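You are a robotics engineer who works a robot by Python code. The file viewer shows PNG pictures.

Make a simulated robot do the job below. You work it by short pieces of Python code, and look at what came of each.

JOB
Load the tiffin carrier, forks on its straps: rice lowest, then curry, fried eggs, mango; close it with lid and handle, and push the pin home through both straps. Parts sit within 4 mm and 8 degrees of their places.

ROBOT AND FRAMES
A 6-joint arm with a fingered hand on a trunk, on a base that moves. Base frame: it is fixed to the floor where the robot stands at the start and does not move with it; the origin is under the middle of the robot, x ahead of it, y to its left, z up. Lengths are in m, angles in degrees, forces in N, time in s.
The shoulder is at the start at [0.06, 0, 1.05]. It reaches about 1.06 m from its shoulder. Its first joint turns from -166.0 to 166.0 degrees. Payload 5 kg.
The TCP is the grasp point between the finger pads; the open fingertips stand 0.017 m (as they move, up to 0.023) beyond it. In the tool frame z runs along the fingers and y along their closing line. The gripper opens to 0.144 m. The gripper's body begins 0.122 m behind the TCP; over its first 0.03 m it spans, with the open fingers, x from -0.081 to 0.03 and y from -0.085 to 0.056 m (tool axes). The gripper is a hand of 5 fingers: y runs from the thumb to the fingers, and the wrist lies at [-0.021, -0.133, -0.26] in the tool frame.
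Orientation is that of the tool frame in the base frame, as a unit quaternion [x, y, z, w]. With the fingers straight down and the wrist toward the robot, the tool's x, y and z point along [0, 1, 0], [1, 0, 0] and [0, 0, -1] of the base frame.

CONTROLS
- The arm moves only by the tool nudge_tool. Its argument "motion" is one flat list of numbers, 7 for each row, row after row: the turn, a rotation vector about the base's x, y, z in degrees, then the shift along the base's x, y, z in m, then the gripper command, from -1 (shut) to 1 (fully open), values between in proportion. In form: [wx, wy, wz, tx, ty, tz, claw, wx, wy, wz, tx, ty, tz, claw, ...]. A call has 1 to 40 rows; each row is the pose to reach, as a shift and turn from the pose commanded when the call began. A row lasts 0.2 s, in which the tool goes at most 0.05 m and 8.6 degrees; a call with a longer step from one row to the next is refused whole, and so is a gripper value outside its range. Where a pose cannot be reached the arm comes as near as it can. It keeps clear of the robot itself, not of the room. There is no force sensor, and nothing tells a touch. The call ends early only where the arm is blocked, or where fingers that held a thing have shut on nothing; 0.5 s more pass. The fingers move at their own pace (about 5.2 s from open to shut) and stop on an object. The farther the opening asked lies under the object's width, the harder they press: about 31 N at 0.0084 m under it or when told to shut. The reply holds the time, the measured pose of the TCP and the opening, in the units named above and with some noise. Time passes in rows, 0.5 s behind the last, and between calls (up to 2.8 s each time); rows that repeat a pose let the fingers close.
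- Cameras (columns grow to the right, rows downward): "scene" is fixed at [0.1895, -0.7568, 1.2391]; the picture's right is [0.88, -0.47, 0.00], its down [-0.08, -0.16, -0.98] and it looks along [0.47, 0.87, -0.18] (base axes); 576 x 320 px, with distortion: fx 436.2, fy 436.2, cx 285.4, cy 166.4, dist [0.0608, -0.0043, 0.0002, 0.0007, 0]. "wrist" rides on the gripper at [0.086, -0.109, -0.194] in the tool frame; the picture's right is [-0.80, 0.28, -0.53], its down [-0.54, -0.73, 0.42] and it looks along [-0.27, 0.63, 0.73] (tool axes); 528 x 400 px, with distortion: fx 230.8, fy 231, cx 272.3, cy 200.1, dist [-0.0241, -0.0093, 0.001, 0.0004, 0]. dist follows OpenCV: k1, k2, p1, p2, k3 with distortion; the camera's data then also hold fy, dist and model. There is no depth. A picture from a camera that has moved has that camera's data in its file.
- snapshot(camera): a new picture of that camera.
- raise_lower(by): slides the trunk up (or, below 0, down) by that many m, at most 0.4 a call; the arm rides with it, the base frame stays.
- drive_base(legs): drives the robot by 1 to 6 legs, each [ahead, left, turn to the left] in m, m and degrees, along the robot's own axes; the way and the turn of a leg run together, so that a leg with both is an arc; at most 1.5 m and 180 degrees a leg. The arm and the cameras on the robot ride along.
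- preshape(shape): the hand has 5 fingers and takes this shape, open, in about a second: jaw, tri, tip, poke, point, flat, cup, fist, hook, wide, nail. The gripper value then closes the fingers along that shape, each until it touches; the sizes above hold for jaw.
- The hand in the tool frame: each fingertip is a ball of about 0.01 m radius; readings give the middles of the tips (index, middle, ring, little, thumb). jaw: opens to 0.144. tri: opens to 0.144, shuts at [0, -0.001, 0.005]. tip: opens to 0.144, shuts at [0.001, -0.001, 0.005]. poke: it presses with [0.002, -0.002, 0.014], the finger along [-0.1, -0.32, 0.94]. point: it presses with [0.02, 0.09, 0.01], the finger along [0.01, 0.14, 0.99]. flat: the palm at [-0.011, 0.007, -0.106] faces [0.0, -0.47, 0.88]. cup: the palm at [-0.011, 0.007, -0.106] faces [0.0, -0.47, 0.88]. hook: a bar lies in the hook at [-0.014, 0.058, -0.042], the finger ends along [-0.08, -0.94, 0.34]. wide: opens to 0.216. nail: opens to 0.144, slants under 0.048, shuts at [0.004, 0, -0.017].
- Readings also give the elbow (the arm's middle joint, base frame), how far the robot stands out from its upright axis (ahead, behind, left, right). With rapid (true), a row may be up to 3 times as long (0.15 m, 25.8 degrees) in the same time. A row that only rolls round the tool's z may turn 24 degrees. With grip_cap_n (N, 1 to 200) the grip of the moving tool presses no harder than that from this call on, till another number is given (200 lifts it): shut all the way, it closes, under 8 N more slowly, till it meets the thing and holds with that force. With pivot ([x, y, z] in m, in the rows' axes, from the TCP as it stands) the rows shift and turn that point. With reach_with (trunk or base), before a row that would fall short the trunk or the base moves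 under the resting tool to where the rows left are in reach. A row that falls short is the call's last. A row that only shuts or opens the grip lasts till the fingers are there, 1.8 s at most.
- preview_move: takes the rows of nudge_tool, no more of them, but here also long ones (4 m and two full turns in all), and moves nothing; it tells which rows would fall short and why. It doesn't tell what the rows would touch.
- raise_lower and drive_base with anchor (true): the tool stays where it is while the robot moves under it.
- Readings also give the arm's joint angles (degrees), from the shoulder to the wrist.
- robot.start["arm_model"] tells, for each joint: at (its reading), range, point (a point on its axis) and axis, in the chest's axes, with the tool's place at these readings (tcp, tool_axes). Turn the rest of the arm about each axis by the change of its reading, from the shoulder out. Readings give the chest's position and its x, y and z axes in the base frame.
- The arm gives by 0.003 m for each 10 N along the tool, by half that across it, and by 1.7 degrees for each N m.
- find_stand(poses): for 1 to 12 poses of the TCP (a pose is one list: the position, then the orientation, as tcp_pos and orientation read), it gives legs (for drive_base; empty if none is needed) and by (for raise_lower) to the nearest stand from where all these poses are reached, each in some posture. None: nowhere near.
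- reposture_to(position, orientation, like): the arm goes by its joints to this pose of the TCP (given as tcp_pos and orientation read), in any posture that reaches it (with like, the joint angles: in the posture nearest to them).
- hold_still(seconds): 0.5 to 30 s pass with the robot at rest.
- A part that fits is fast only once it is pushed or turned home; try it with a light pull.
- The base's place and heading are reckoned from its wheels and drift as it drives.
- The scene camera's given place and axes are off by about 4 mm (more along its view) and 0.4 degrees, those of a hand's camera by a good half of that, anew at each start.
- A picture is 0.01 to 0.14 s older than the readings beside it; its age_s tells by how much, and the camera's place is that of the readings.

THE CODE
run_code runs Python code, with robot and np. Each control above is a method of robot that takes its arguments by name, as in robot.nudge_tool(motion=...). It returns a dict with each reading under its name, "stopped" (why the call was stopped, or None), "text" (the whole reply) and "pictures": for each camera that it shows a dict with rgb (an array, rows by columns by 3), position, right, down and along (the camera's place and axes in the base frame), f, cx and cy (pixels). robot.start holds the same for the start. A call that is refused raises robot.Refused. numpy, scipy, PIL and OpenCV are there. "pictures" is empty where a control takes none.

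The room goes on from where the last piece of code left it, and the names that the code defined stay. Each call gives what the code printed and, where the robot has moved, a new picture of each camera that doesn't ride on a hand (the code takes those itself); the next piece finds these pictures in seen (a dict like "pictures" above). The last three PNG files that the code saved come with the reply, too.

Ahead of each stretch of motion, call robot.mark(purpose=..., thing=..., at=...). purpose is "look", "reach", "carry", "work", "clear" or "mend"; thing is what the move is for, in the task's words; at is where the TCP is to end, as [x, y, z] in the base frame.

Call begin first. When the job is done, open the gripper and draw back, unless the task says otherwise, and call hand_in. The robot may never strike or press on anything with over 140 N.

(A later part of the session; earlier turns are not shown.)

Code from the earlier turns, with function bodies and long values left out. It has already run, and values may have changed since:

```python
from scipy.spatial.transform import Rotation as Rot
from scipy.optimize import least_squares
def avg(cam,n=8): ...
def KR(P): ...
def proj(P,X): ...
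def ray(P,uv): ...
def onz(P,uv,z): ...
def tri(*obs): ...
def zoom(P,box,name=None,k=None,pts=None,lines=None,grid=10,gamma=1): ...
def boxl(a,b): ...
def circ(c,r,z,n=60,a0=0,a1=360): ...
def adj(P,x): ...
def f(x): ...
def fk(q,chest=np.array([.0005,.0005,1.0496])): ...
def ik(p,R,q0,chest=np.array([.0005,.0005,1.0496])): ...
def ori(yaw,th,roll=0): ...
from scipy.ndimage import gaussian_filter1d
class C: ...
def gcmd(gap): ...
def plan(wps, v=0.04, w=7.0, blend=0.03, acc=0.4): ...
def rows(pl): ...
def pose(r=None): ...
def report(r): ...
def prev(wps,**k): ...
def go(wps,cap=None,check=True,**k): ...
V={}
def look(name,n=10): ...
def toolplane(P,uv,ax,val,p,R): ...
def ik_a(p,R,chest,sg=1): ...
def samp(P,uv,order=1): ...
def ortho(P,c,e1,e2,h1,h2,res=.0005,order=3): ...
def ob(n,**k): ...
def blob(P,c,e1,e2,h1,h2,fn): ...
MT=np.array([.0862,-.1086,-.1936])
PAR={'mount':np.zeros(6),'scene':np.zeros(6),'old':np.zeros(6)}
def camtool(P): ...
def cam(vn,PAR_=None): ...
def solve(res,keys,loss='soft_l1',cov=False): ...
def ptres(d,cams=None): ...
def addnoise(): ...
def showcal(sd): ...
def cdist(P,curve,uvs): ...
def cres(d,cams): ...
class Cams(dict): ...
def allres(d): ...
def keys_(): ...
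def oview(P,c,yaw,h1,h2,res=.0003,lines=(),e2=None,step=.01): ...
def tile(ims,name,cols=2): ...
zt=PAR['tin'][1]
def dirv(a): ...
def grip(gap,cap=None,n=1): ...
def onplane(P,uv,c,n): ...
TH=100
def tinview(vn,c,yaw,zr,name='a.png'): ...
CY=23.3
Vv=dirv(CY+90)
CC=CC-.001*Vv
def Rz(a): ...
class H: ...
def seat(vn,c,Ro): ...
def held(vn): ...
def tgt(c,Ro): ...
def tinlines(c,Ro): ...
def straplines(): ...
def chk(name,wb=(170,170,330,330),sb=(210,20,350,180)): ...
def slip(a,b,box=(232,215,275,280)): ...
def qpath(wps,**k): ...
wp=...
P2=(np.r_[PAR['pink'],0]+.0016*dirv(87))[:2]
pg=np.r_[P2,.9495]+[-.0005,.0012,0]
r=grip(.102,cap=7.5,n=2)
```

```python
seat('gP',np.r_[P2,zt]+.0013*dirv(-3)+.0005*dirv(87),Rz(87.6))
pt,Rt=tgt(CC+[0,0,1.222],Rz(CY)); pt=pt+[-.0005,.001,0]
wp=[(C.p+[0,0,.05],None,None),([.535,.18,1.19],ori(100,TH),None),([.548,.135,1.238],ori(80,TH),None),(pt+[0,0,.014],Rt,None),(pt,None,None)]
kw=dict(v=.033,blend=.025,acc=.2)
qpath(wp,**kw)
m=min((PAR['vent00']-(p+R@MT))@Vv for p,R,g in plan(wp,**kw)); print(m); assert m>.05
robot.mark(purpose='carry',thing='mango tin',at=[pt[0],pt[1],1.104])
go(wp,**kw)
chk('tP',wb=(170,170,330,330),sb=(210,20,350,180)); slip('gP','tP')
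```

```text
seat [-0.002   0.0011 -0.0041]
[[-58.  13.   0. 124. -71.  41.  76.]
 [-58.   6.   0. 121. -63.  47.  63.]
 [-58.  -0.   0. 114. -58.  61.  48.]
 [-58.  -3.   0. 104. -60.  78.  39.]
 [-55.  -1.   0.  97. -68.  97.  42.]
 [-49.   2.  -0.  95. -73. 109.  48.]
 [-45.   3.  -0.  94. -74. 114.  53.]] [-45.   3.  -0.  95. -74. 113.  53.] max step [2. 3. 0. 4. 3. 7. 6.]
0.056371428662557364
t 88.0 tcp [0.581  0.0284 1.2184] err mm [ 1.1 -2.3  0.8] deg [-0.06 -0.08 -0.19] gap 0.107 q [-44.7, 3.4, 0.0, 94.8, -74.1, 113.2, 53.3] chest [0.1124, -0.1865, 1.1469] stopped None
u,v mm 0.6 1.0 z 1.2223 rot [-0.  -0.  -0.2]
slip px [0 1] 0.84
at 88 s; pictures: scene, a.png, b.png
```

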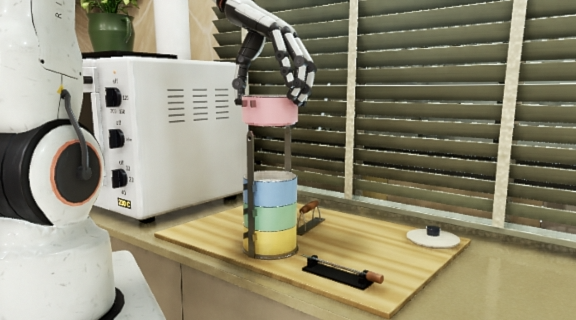

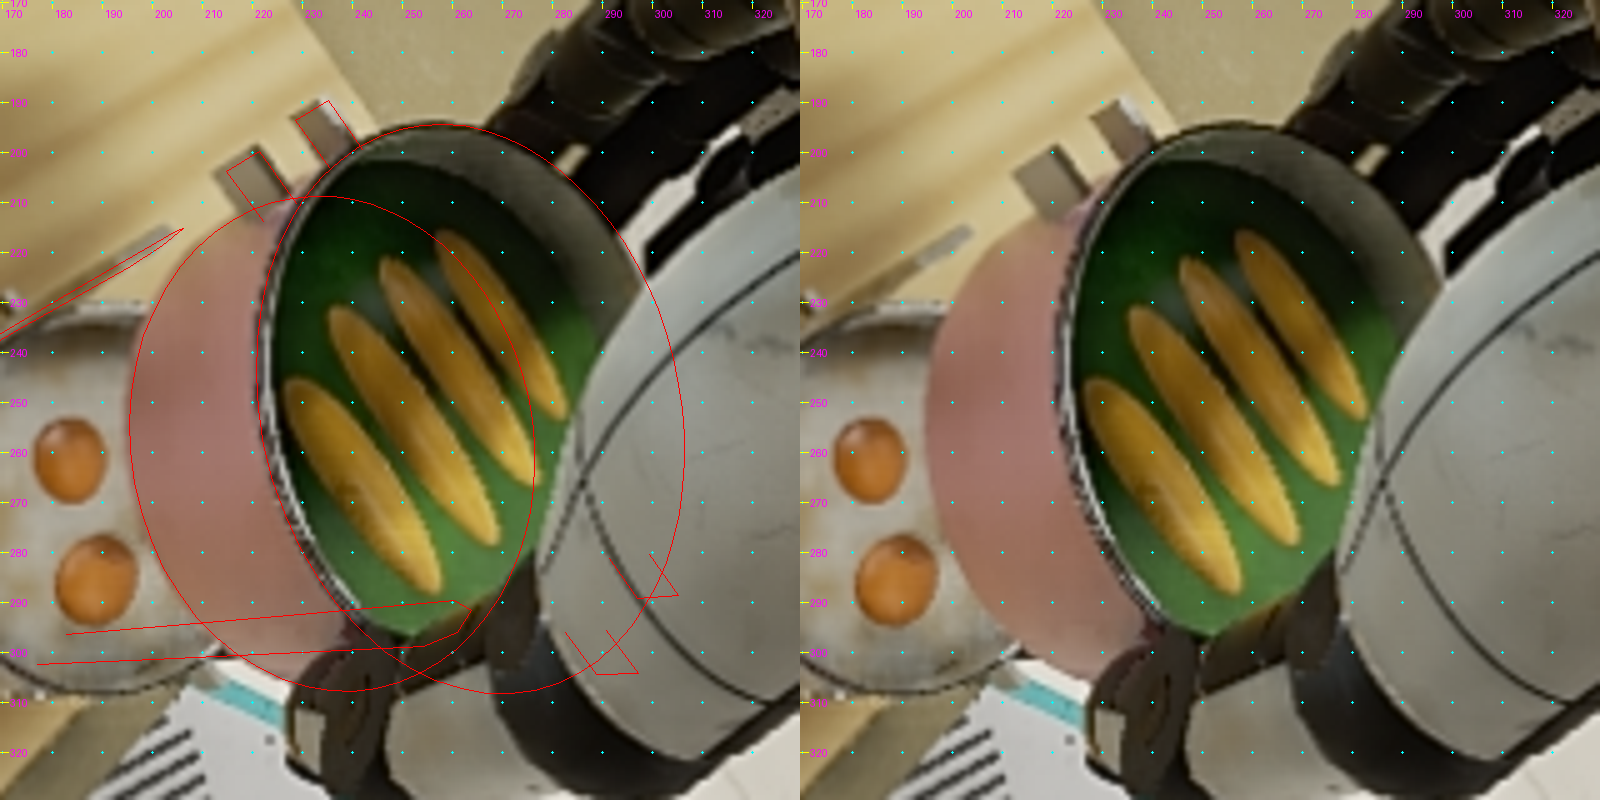

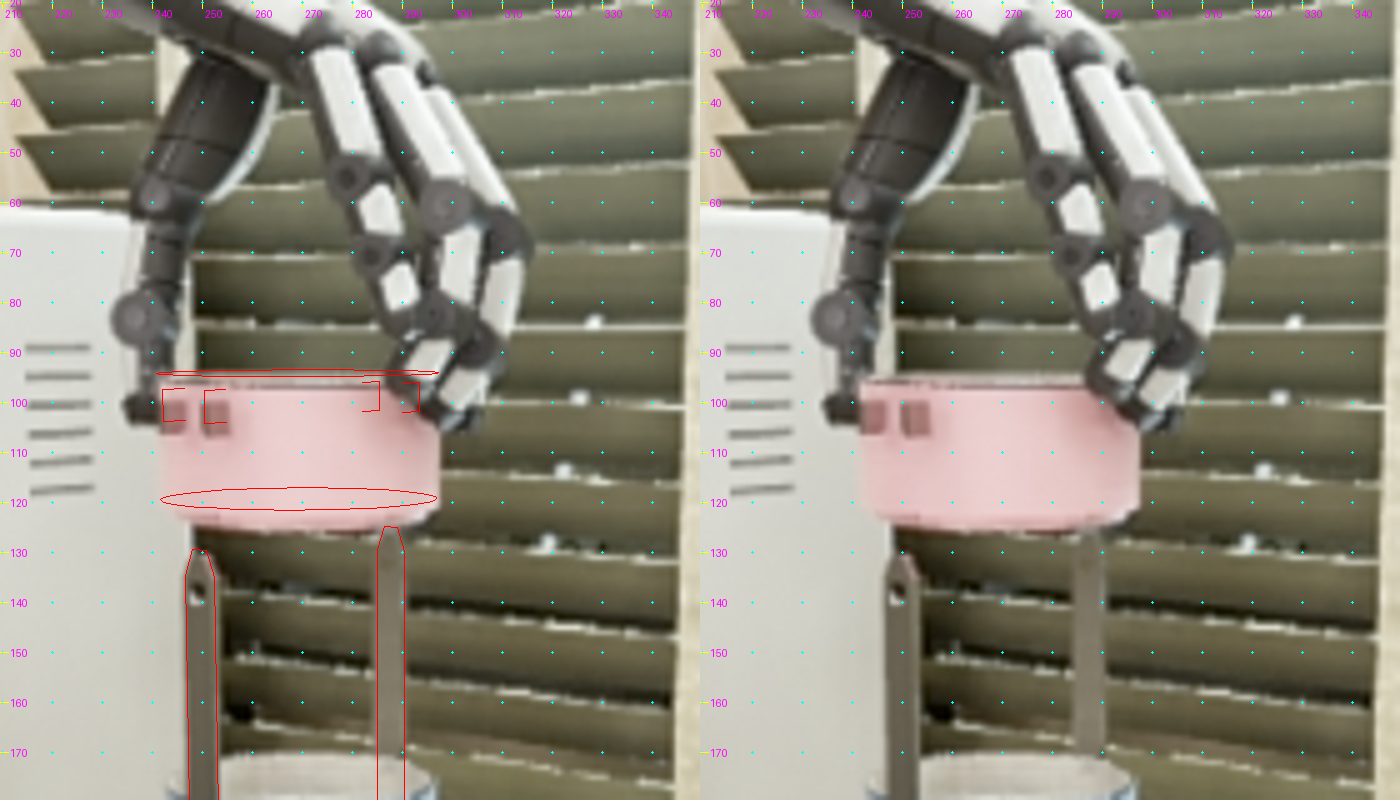

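```python
go([(np.r_[C.p[:2]-.0003*Vv[:2],1.14],None,None)],v=.012)
chk('tP2'); assert slip('tP','tP2')
go([(np.r_[C.p[:2],1.104],None,None)],v=.012,acc=.4)
chk('tP3',sb=(220,110,330,270)); slip('tP','tP3')
tile([zoom(cam('S:tP3'),(400,215,470,255),k=11,gamma=.6),zoom(cam('start'),(188,82,238,122),k=11,gamma=.6),zoom(cam('preG'),(115,328,245,400),k=6,gamma=.6),zoom(cam('over'),(255,365,320,400),k=11,gamma=.6)],'c.png')
```

```text
t 90.1 tcp [0.5818 0.0292 1.1401] err mm [ 1.7 -1.2  0.1] deg [-0.06 -0.08 -0.19] gap 0.1091 q [-44.8, 5.2, 0.0, 103.7, -68.5, 101.3, 65.6] chest [0.1126, -0.1864, 1.1469] stopped None
u,v mm 1.1 1.0 z 1.1433 rot [-0. -0. -0.]
slip px [0 0] 0.94
t 91.4 tcp [0.5808 0.0287 1.1049] err mm [ 0.7 -1.7  0.9] deg [-0.17 -0.12 -0.18] gap 0.1106 q [-44.8, 6.8, 0.0, 106.9, -66.7, 96.3, 70.7] chest [0.1124, -0.1864, 1.147] stopped None
u,v mm 0.5 1.2 z 1.1079 rot [-0.1  0.1 -0.1]
slip px [0 0] 0.92
at 91 s; pictures: scene, a.png, b.png, c.png
```

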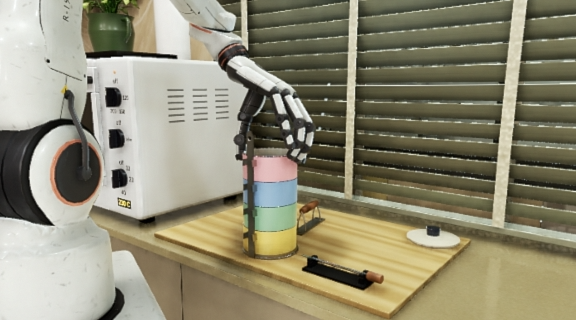

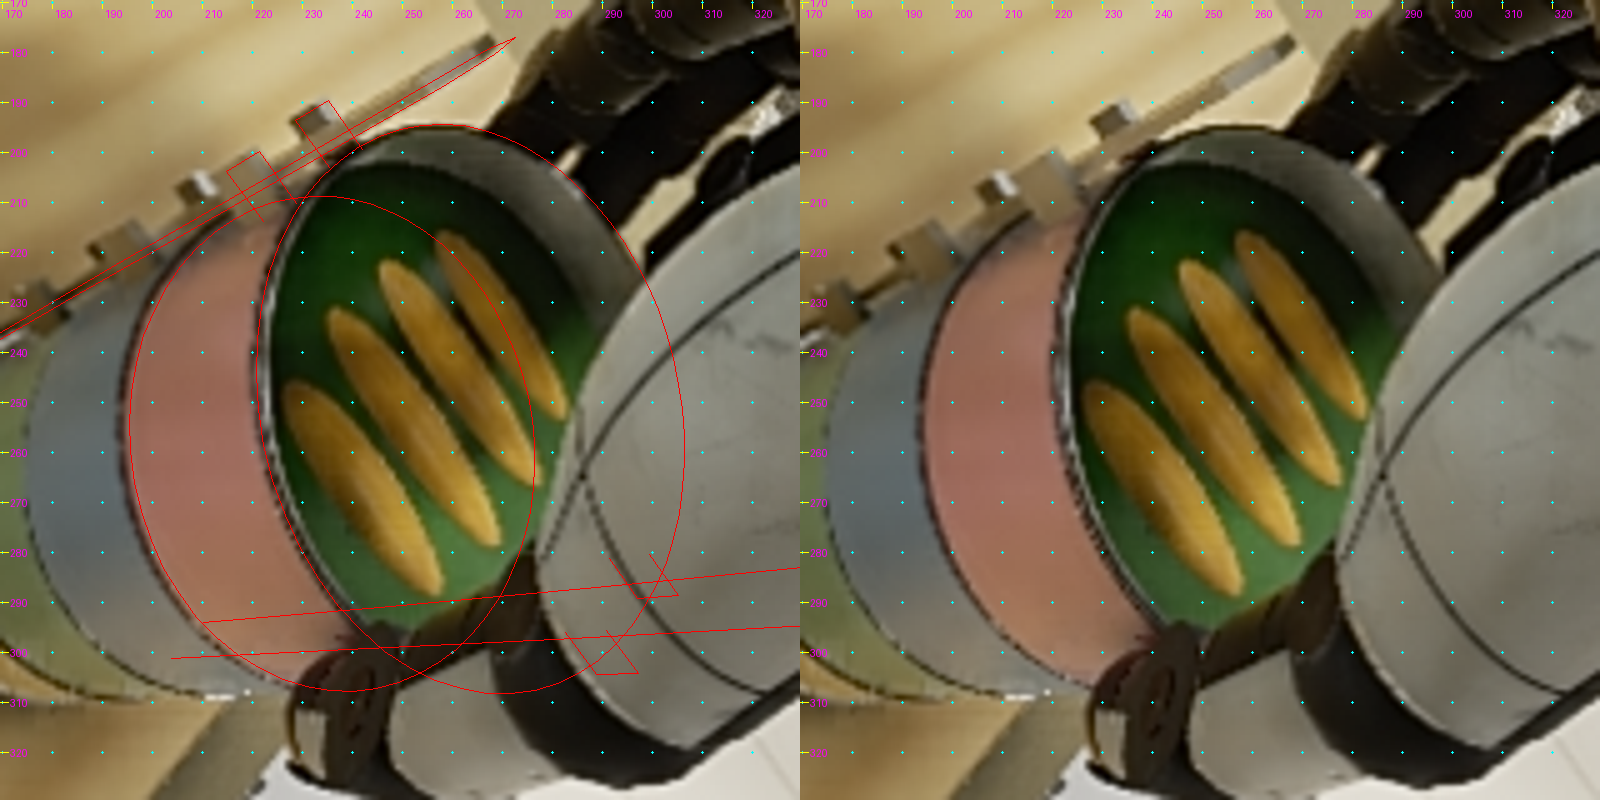

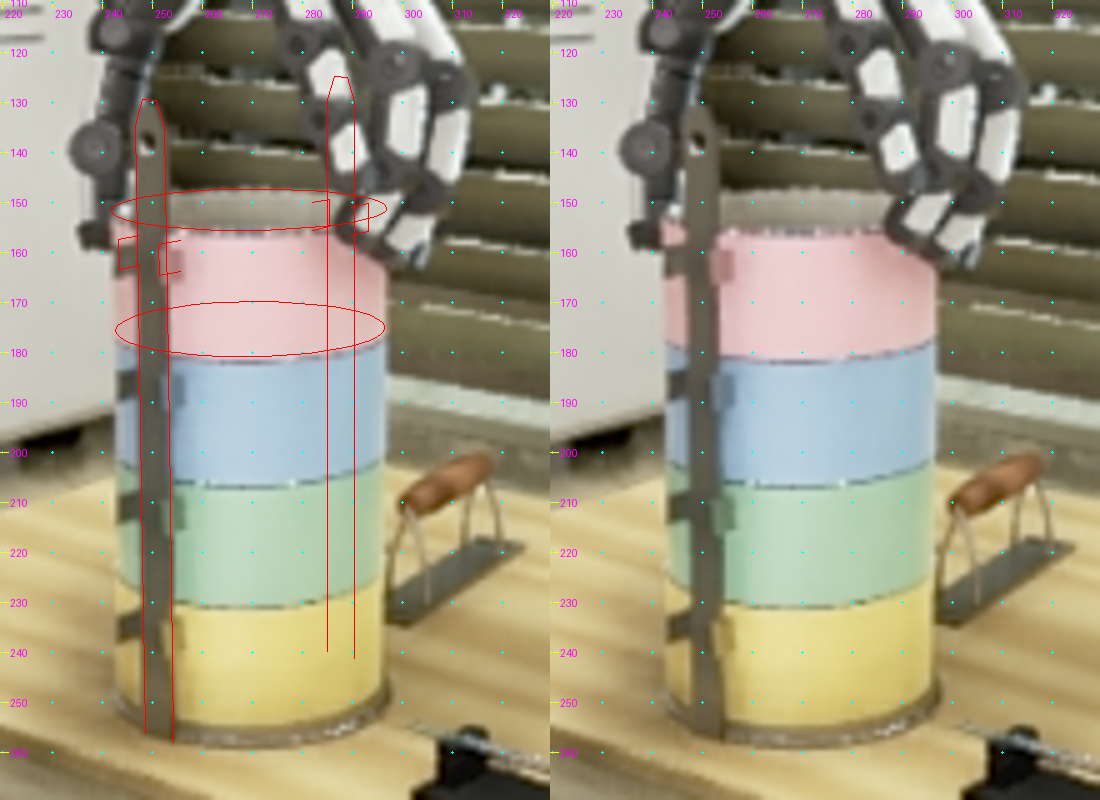

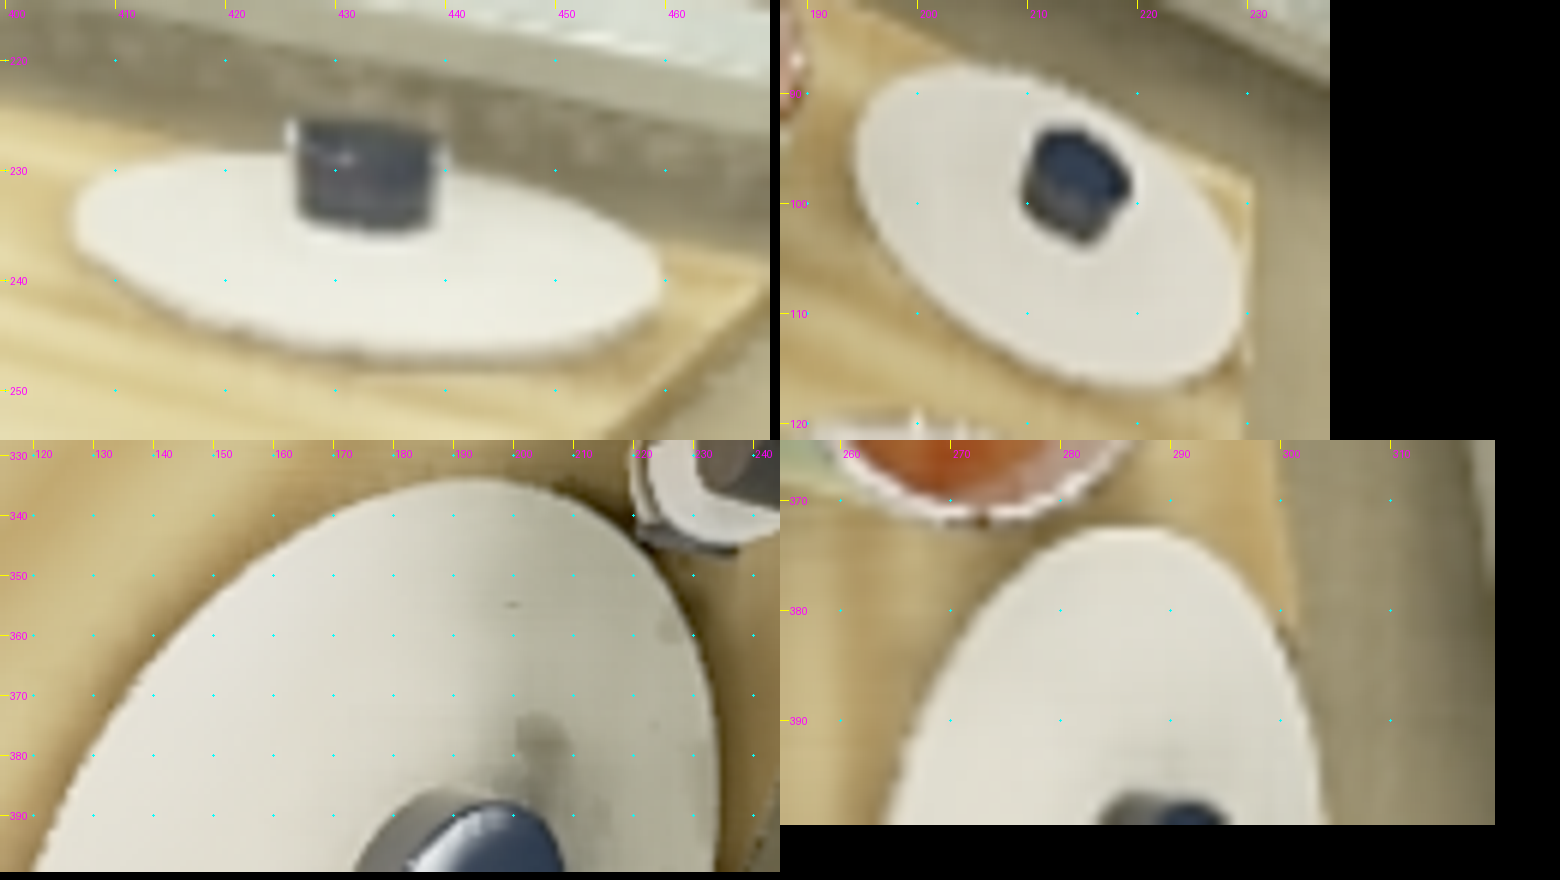

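```python
LID={'scene':[(406,234),(412,229.5),(422,228.2),(450,232.4),(460,240.3),(452,246.2),(440,247.6),(420,244.3)],'start':[(194.2,96),(197,89.8),(205,87.3),(230,108),(227,114.3),(218,117),(205,112.2),(198,105)],'preG':[(193,333.6),(170,339.6),(150,352),(130,378),(121,397),(210,337),(225,350),(232.3,368),(234.3,388)],'over':[(286,372.3),(275,376.8),(268,387),(264.5,398),(296,376.7),(302,389)]}
PAR['lid']=np.array([.918,-.096,.055,.905])
solve(lambda d:np.concatenate([cdist(cam(vn),circ(d['lid'],d['lid'][2],d['lid'][3],200,-2,362),uv) for vn,uv in LID.items()])/.5,['lid']); print(PAR['lid'])
robot.mark(purpose='clear',thing='mango tin',at=[.58,.03,1.19])
grip(.128,n=1)
pg=np.r_[PAR['lid'][:2],.931]
wp=[(np.r_[C.p[:2],1.2],None,gcmd(.13)),([.72,-.02,1.195],ori(50,95),gcmd(.10)),(pg+[0,0,.09],ori(57,90),gcmd(.06)),(pg+[0,0,.04],None,gcmd(.055))]
qpath(wp)
robot.mark(purpose='reach',thing='lid',at=pg.tolist())
go(wp,blend=.025,cap=10)
v=look('preL'); addnoise()
tile([oview(cam('preL'),np.r_[pg[:2],z],0,.07,.07,.0002,lines=[circ(pg,r_,z)]) for z,r_ in((PAR['lid'][3],PAR['lid'][2]),(.931,.013))],'a.png'); zoom(cam('preL'),(0,0,528,400),'b.png',k=3,grid=20)
zoom(cam('S:preL'),(370,130,490,260),'c.png',lines=[circ(pg,.013,.931),circ(pg,.013,.914),circ(pg,PAR['lid'][2],PAR['lid'][3])],gamma=.7); print(C.last['fingertips'])
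```

```text
[ 0.9212 -0.0973  0.0563  0.9061]
t 92.6 tcp [0.5797 0.0295 1.1029] err mm [-0.4 -0.9 -1.1] deg [-0.17 -0.12 -0.18] gap 0.1287 q [-44.9, 6.8, 0.0, 107.1, -66.6, 96.1, 71.0] chest [0.1123, -0.1865, 1.1469] stopped None
[[0.01, 0.0737, 0.0058], [-0.0141, 0.0736, 0.0063], [-0.0402, 0.0743, -0.0005], [-0.0602, 0.0704, -0.0219], [-0.0003, -0.0748, 0.0049]]
[[-45.   6.  -0. 106. -67.  98.  68.]
 [-41.   5.   0.  96. -71. 105.  56.]
 [-30.  11.   0.  90. -63.  87.  52.]
 [-21.  20.   0.  87. -57.  70.  54.]
 [-15.  33.   0.  79. -53.  57.  54.]
 [-13.  41.   0.  77. -53.  49.  59.]] [-13.  41.   0.  77. -53.  49.  59.] max step [4. 5. 0. 4. 3. 6. 6.]
t 96.3 tcp [ 0.923  -0.0993  0.969 ] err mm [ 1.8 -2.  -2. ] deg [-0.06  0.36 -0.13] gap 0.0549 q [-13.0, 41.1, 0.0, 76.6, -53.0, 49.2, 58.7] chest [0.1131, -0.1884, 1.1476] stopped None
[[0.0091, 0.0372, 0.0055], [-0.0161, 0.0374, 0.0062], [-0.0384, 0.0397, -0.0001], [-0.0592, 0.0414, -0.0166], [0.0, -0.0392, 0.0035]]
at 96 s; pictures: scene, a.png, b.png, c.png
```

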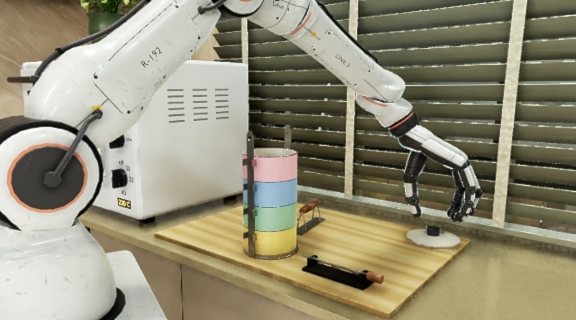

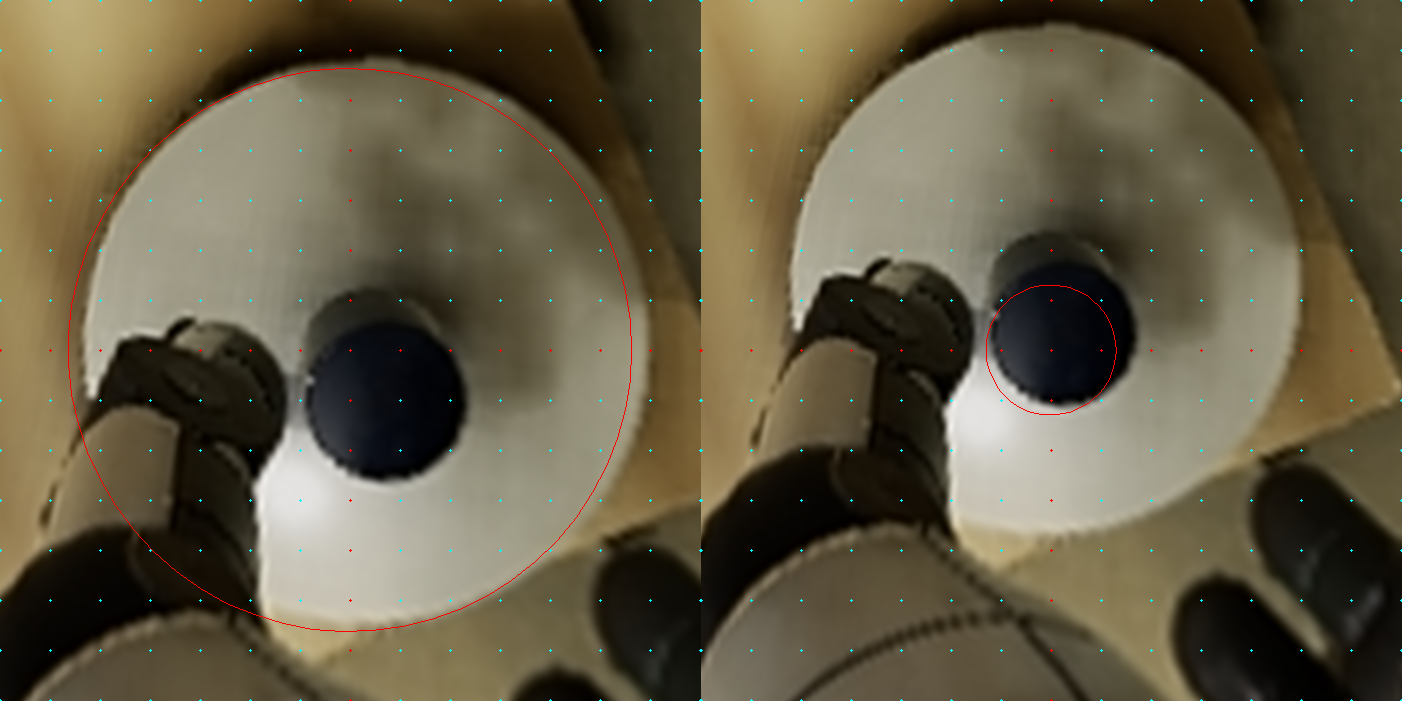

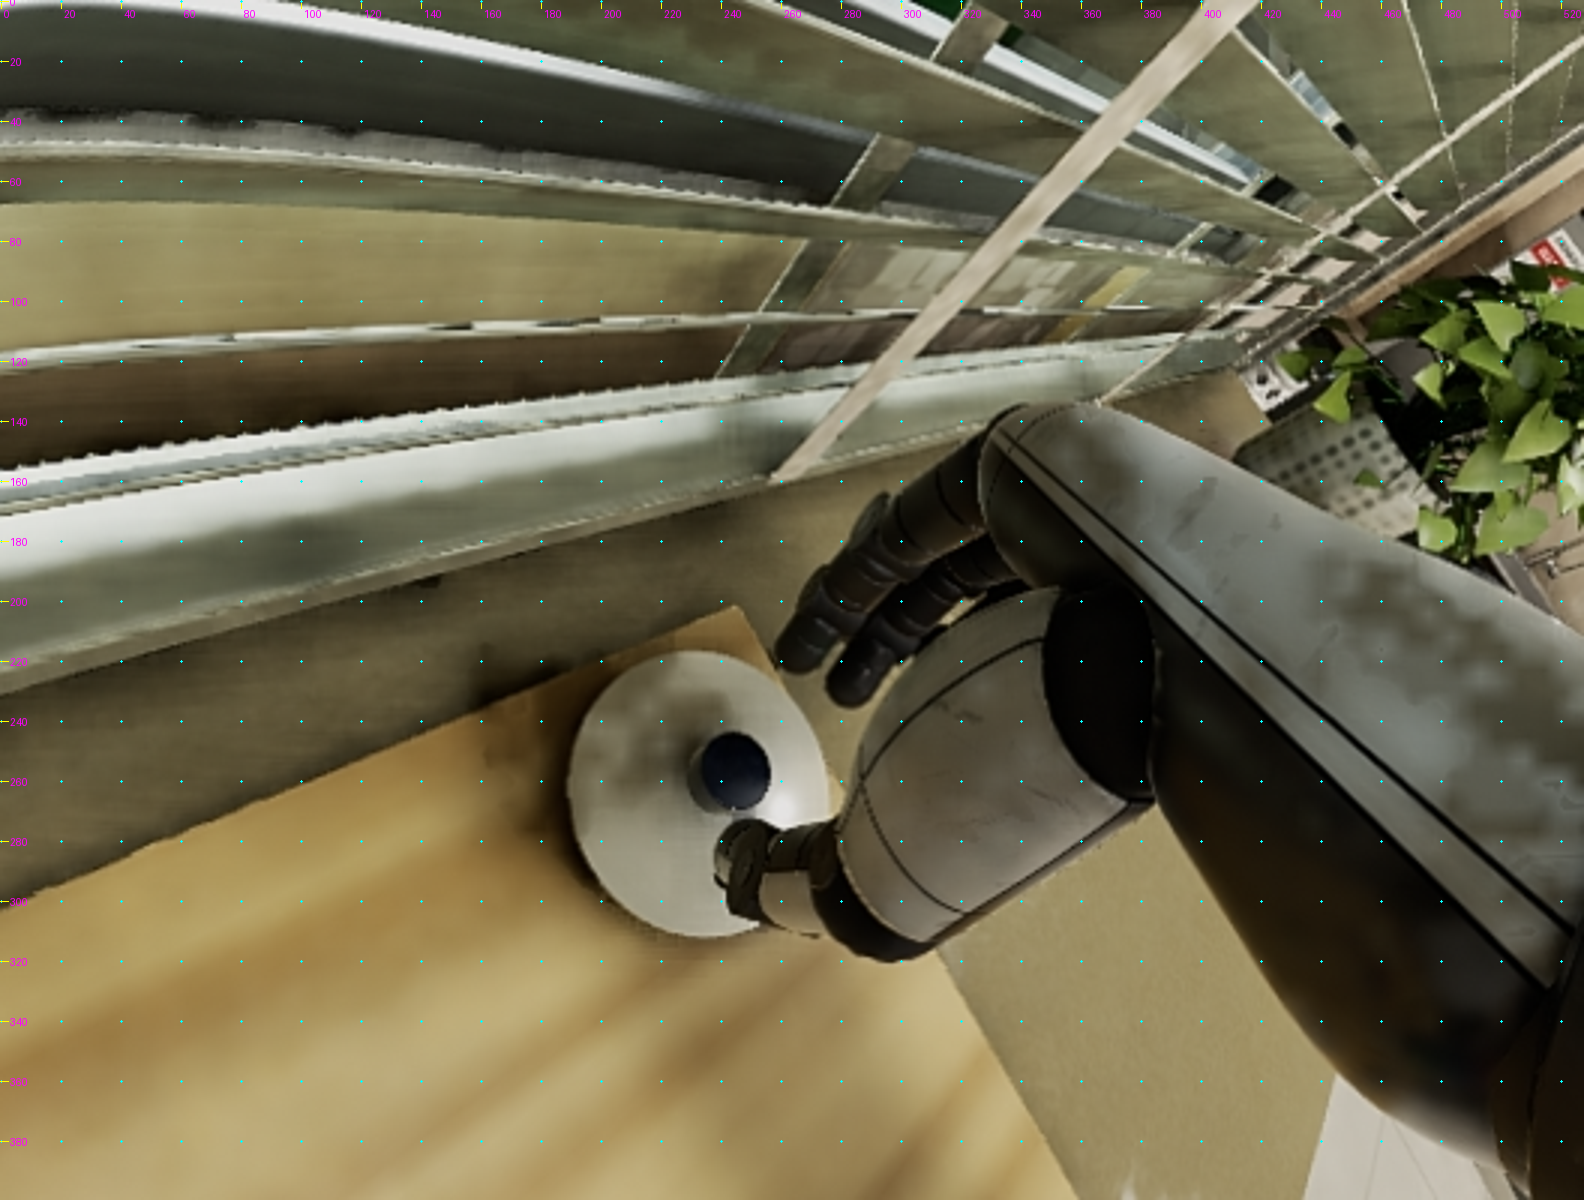

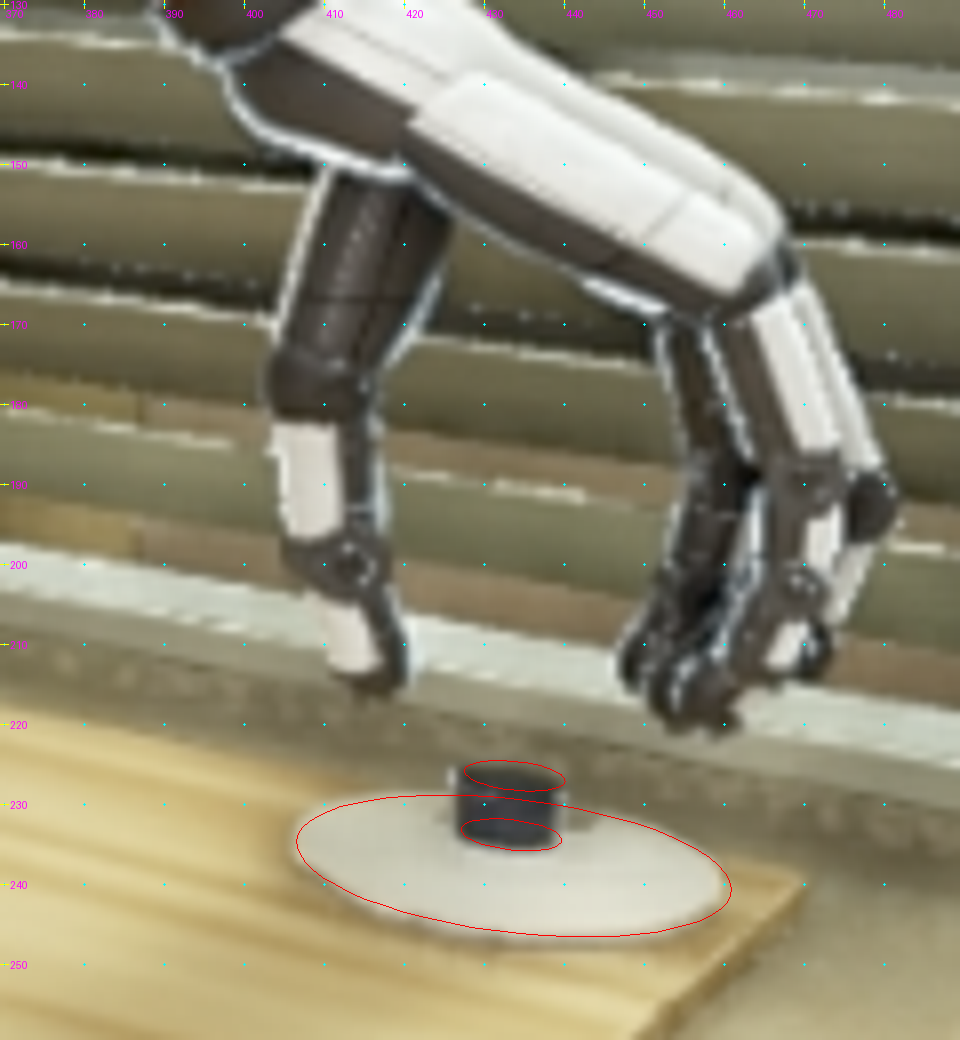

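```python
p,R=camtool(V['preL']['W']); Sx=cam('S:preL'); T=np.array(C.last['fingertips'])@R.T+p; print(p)
a=np.linspace(0,6.3,30)[:,None]
L2=np.array([.9244,-.0955])
zoom(Sx,(400,195,480,250),'c.png',lines=[t+.0095*(np.cos(a)*Sx['right']+np.sin(a)*Sx['down']) for t in T]+[circ(L2,.0145,.929),circ(L2,.0135,.913),circ(L2,.056,.905)],gamma=.7)
for uv,x in(((458.5,222),-.016),((454,221.5),-.016),((458.5,222),-.039),((414.5,217),0)): print(toolplane(Sx,uv,0,x,p,R))
zoom(cam('preL'),(180,205,300,320),'a.png',lines=[circ(L2,.0145,.929),circ(L2,.0135,.913),circ(L2,.056,.905)],gamma=.6)
```

```text
[ 0.9227 -0.0982  0.9685]
[-0.016   0.0446  0.0204]
[-0.016   0.0353  0.0196]
[-0.039   0.0373  0.0132]
[ 0.     -0.044   0.0172]
at 96 s; pictures: c.png, a.png
```

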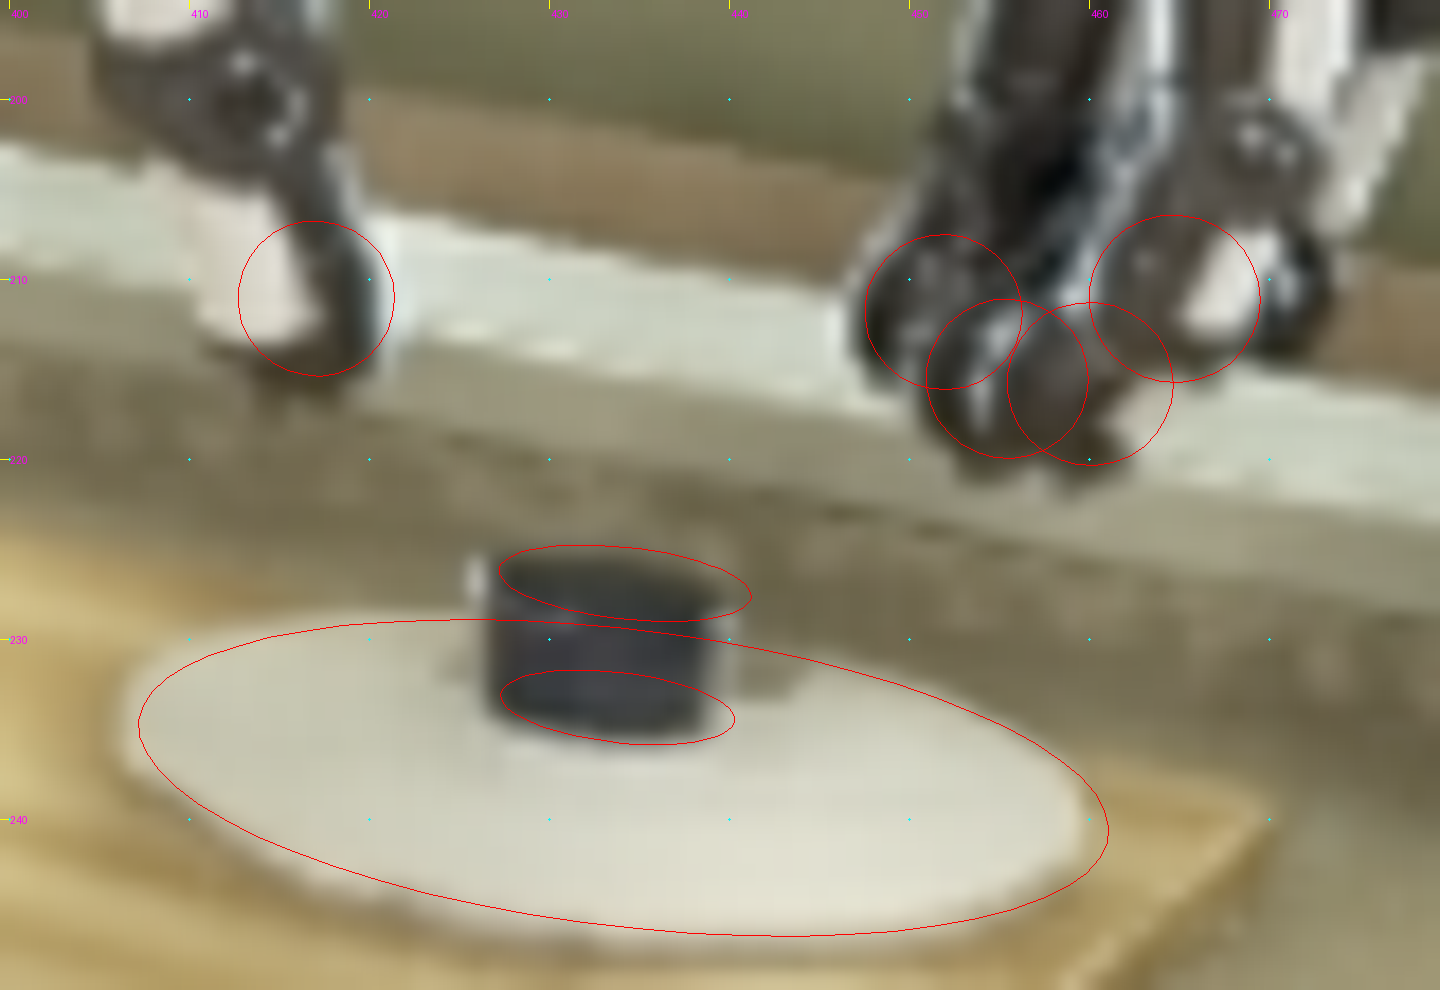

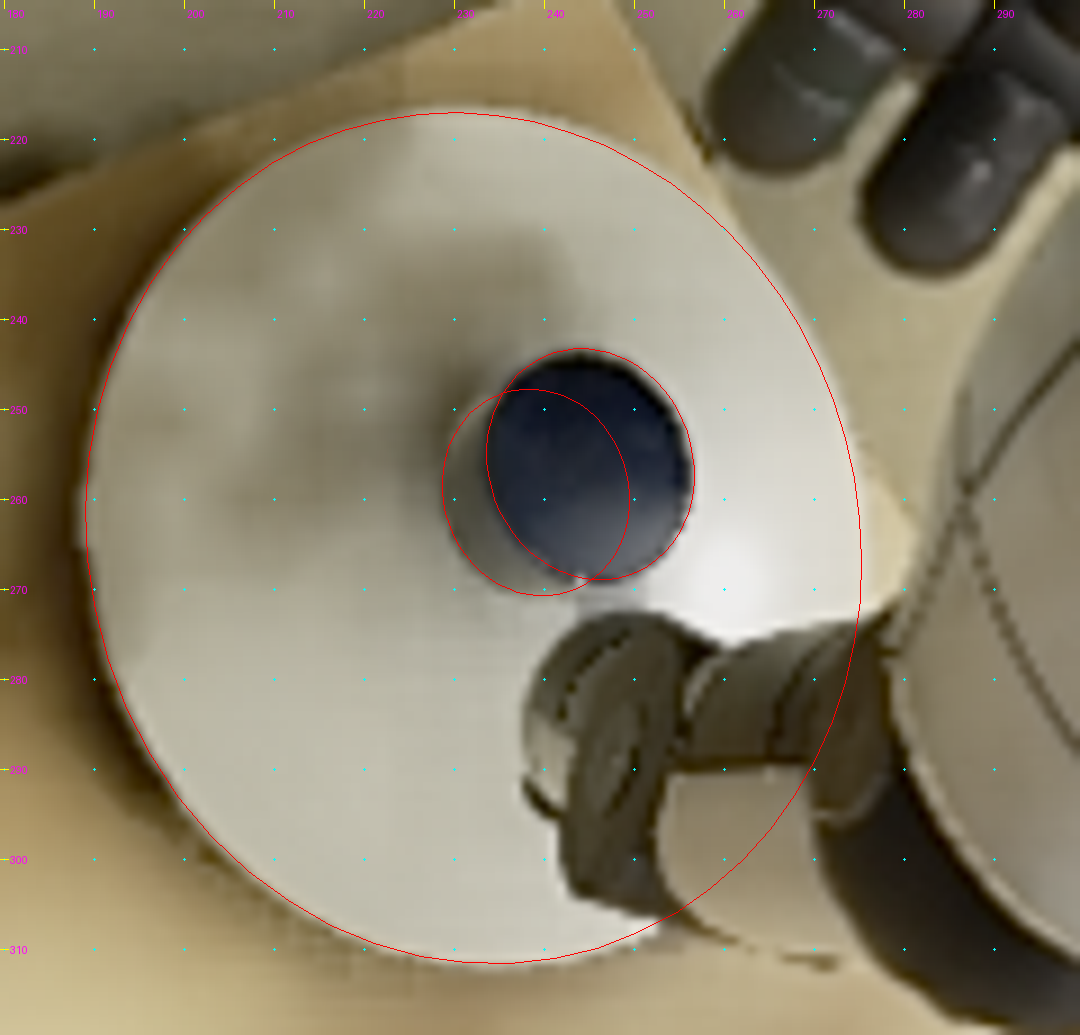

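```python
pg=np.array([.9236,-.0912,.9308])
go([(pg+[0,0,.015],None,gcmd(.05)),(pg,None,gcmd(.044))],v=.012,cap=10,blend=.01)
r=grip(.018,cap=10,n=2)
v=look('gL'); addnoise()
def lidlines(c,Ro): return [l@Ro.T+c for l in(circ((0,0),.0145,.024),circ((0,0),.056,0))]
tile([oview(cam('gL'),np.r_[L2,z],0,.07,.07,.0002,lines=[circ(L2,r_,z)]) for z,r_ in((.905,.0562),(.929,.0145))],'a.png')
zoom(cam('S:gL'),(400,195,480,250),'c.png',lines=lidlines(np.r_[L2,.905],np.eye(3)),gamma=.7)
```

```text
t 98.0 tcp [ 0.9235 -0.0916  0.9302] err mm [-0.1 -0.4 -0.6] deg [-0.01  0.26 -0.13] gap 0.0451 q [-13.6, 44.3, 0.0, 77.2, -55.2, 46.3, 64.0] chest [0.1131, -0.1883, 1.1476] stopped None
t 99.3 tcp [ 0.9235 -0.0919  0.9314] err mm [-0.1 -0.7  0.6] deg [-0.21  0.15 -0.28] gap 0.0261 q [-13.6, 44.4, 0.0, 77.0, -55.3, 46.4, 64.0] chest [0.113, -0.1883, 1.1476] stopped None
[[0.0089, 0.0208, 0.0046], [-0.0157, 0.022, 0.0046], [-0.0393, 0.0191, 0.0004], [-0.0599, 0.0209, -0.0176], [0.0002, -0.0223, 0.003]]
at 99 s; pictures: scene, a.png, c.png
```

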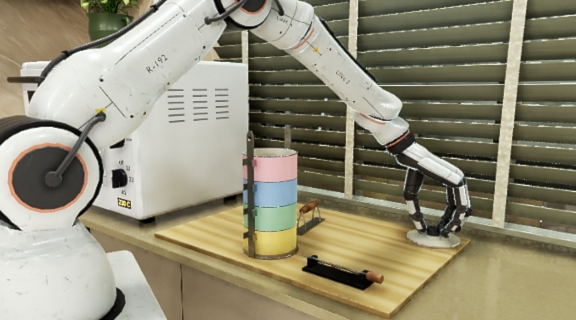

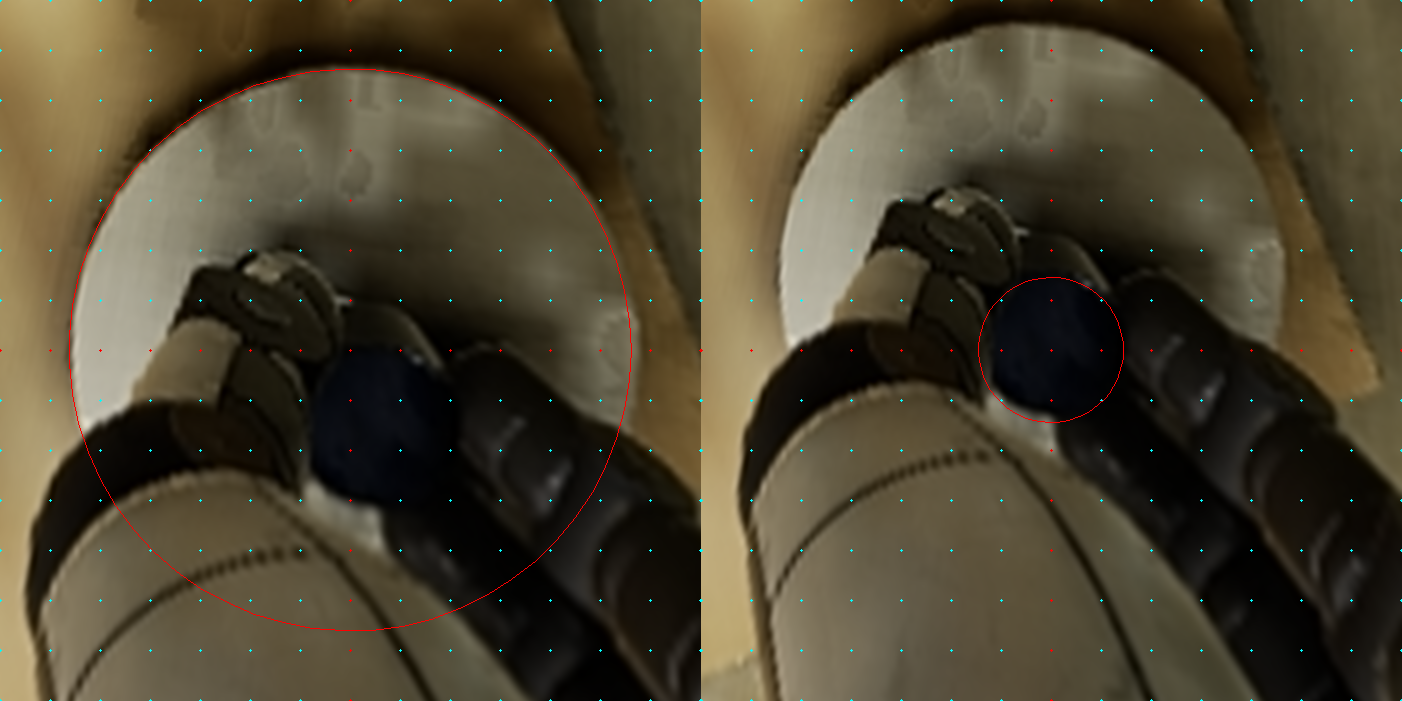

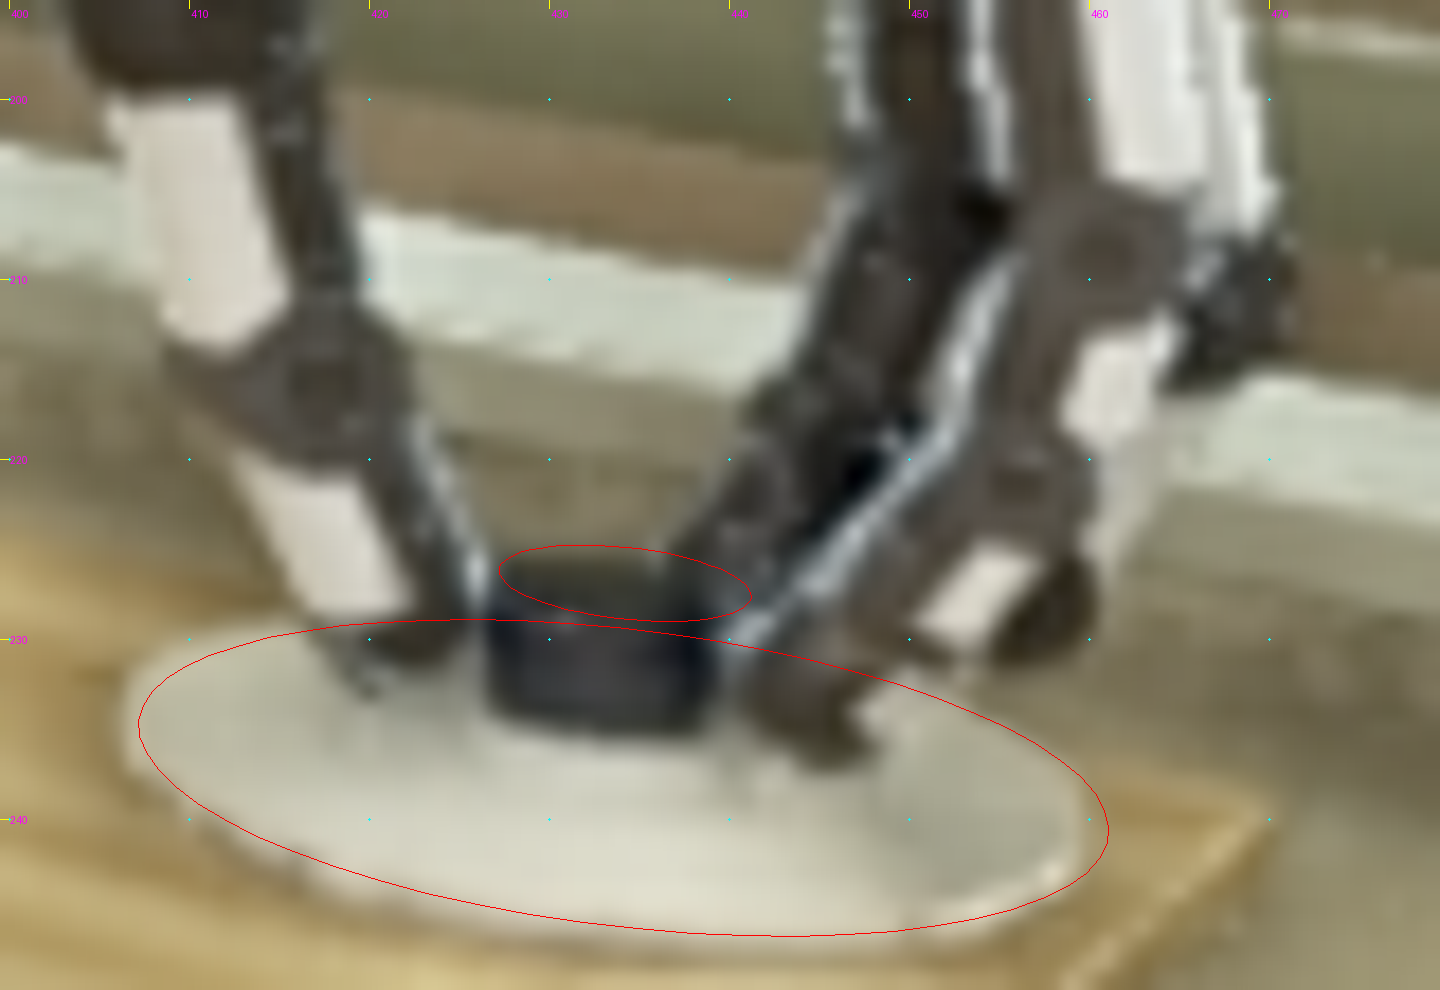

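```python
seat('gL',np.r_[L2+[.001,.0003],.905],np.eye(3)); H.lines=lidlines
robot.mark(purpose='carry',thing='lid',at=[.58,.031,1.135])
go([(C.p+[0,0,.02],None,None)],v=.01)
v=look('gL2'); addnoise()
def lidfit(vn,c,Ro,angs):
    P=cam(vn); a=np.radians(angs); d=np.c_[np.cos(a),np.sin(a),0*a]@Ro.T; rr=np.linspace(.048,.064,65); uv=[]
    for e in d:
        q=proj(P,c+rr[:,None]*e); I=samp(P,q,3); g=np.linalg.norm(gaussian_filter1d(I,1.5,axis=0,order=1),axis=1); uv.append(q[np.argmax(g)])
    def f(x): return np.r_[cdist(P,circ((0,0),.0562,0,200,-2,362)@(Rot.from_rotvec([x[3],x[4],0]).as_matrix()@Ro).T+c+x[:3],uv)/.3,(x[:3]+np.cross([x[3],x[4],0],[0,0,.022]))/.001]
    o=least_squares(f,np.zeros(5),x_scale=.002,loss='soft_l1'); print('shift mm',(o.x[:3]*1e3).round(1),'tilt',np.degrees(o.x[3:]).round(1),'res',np.median(abs(o.fun)).round(2)); return o.x
ang=np.arange(-5,185,6)
x0=lidfit('gL',*held('gL'),ang); x1=lidfit('gL2',*held('gL2'),ang)
zoom(cam('gL2'),(190,190,320,330),'a.png',lines=lidlines(*held('gL2')),gamma=.6)
assert np.linalg.norm(x1[:3]-x0[:3])<.002 and np.degrees(np.linalg.norm(x1[3:]-x0[3:]))<3
pt,Rt=tgt(CC+[0,0,1.175],np.eye(3)); pt=pt+[-.0005,.0007,0]
go([([.89,-.087,1.06],None,None),([.76,-.04,1.21],None,None),(pt+[.03,-.01,.016],Rt,None),(pt,None,None)],v=.04,blend=.025,acc=.2)
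chk('tL',wb=(170,170,330,330),sb=(210,60,350,200)); x2=lidfit('tL',*held('tL'),ang)
```

```text
seat [-0.0032  0.0031  0.0247]
t 100.6 tcp [ 0.9247 -0.0912  0.9491] err mm [ 1.1  0.  -1.7] deg [-0.11  0.2  -0.28] gap 0.0233 q [-13.6, 42.9, 0.0, 76.5, -54.1, 48.1, 61.4] chest [0.1132, -0.1883, 1.1476] stopped None
shift mm [-0.4  0.2  1. ] tilt [ 0.1 -0.4] res 0.54
shift mm [-0.6  1.3  9.2] tilt [-5.8 -6.5] res 1.49
Traceback (most recent call last):
  File "code47", line 15, in <module>
    assert np.linalg.norm(x1[:3]-x0[:3])<.002 and np.degrees(np.linalg.norm(x1[3:]-x0[3:]))<3
           ^^^^^^^^^^^^^^^^^^^^^^^^^^^^^^^^^^^^^^^^^^^^^^^^^^^^^^^^^^^^^^^^^^^^^^^^^^^^^^^^^^
AssertionError
at 101 s; pictures: scene, a.png
```

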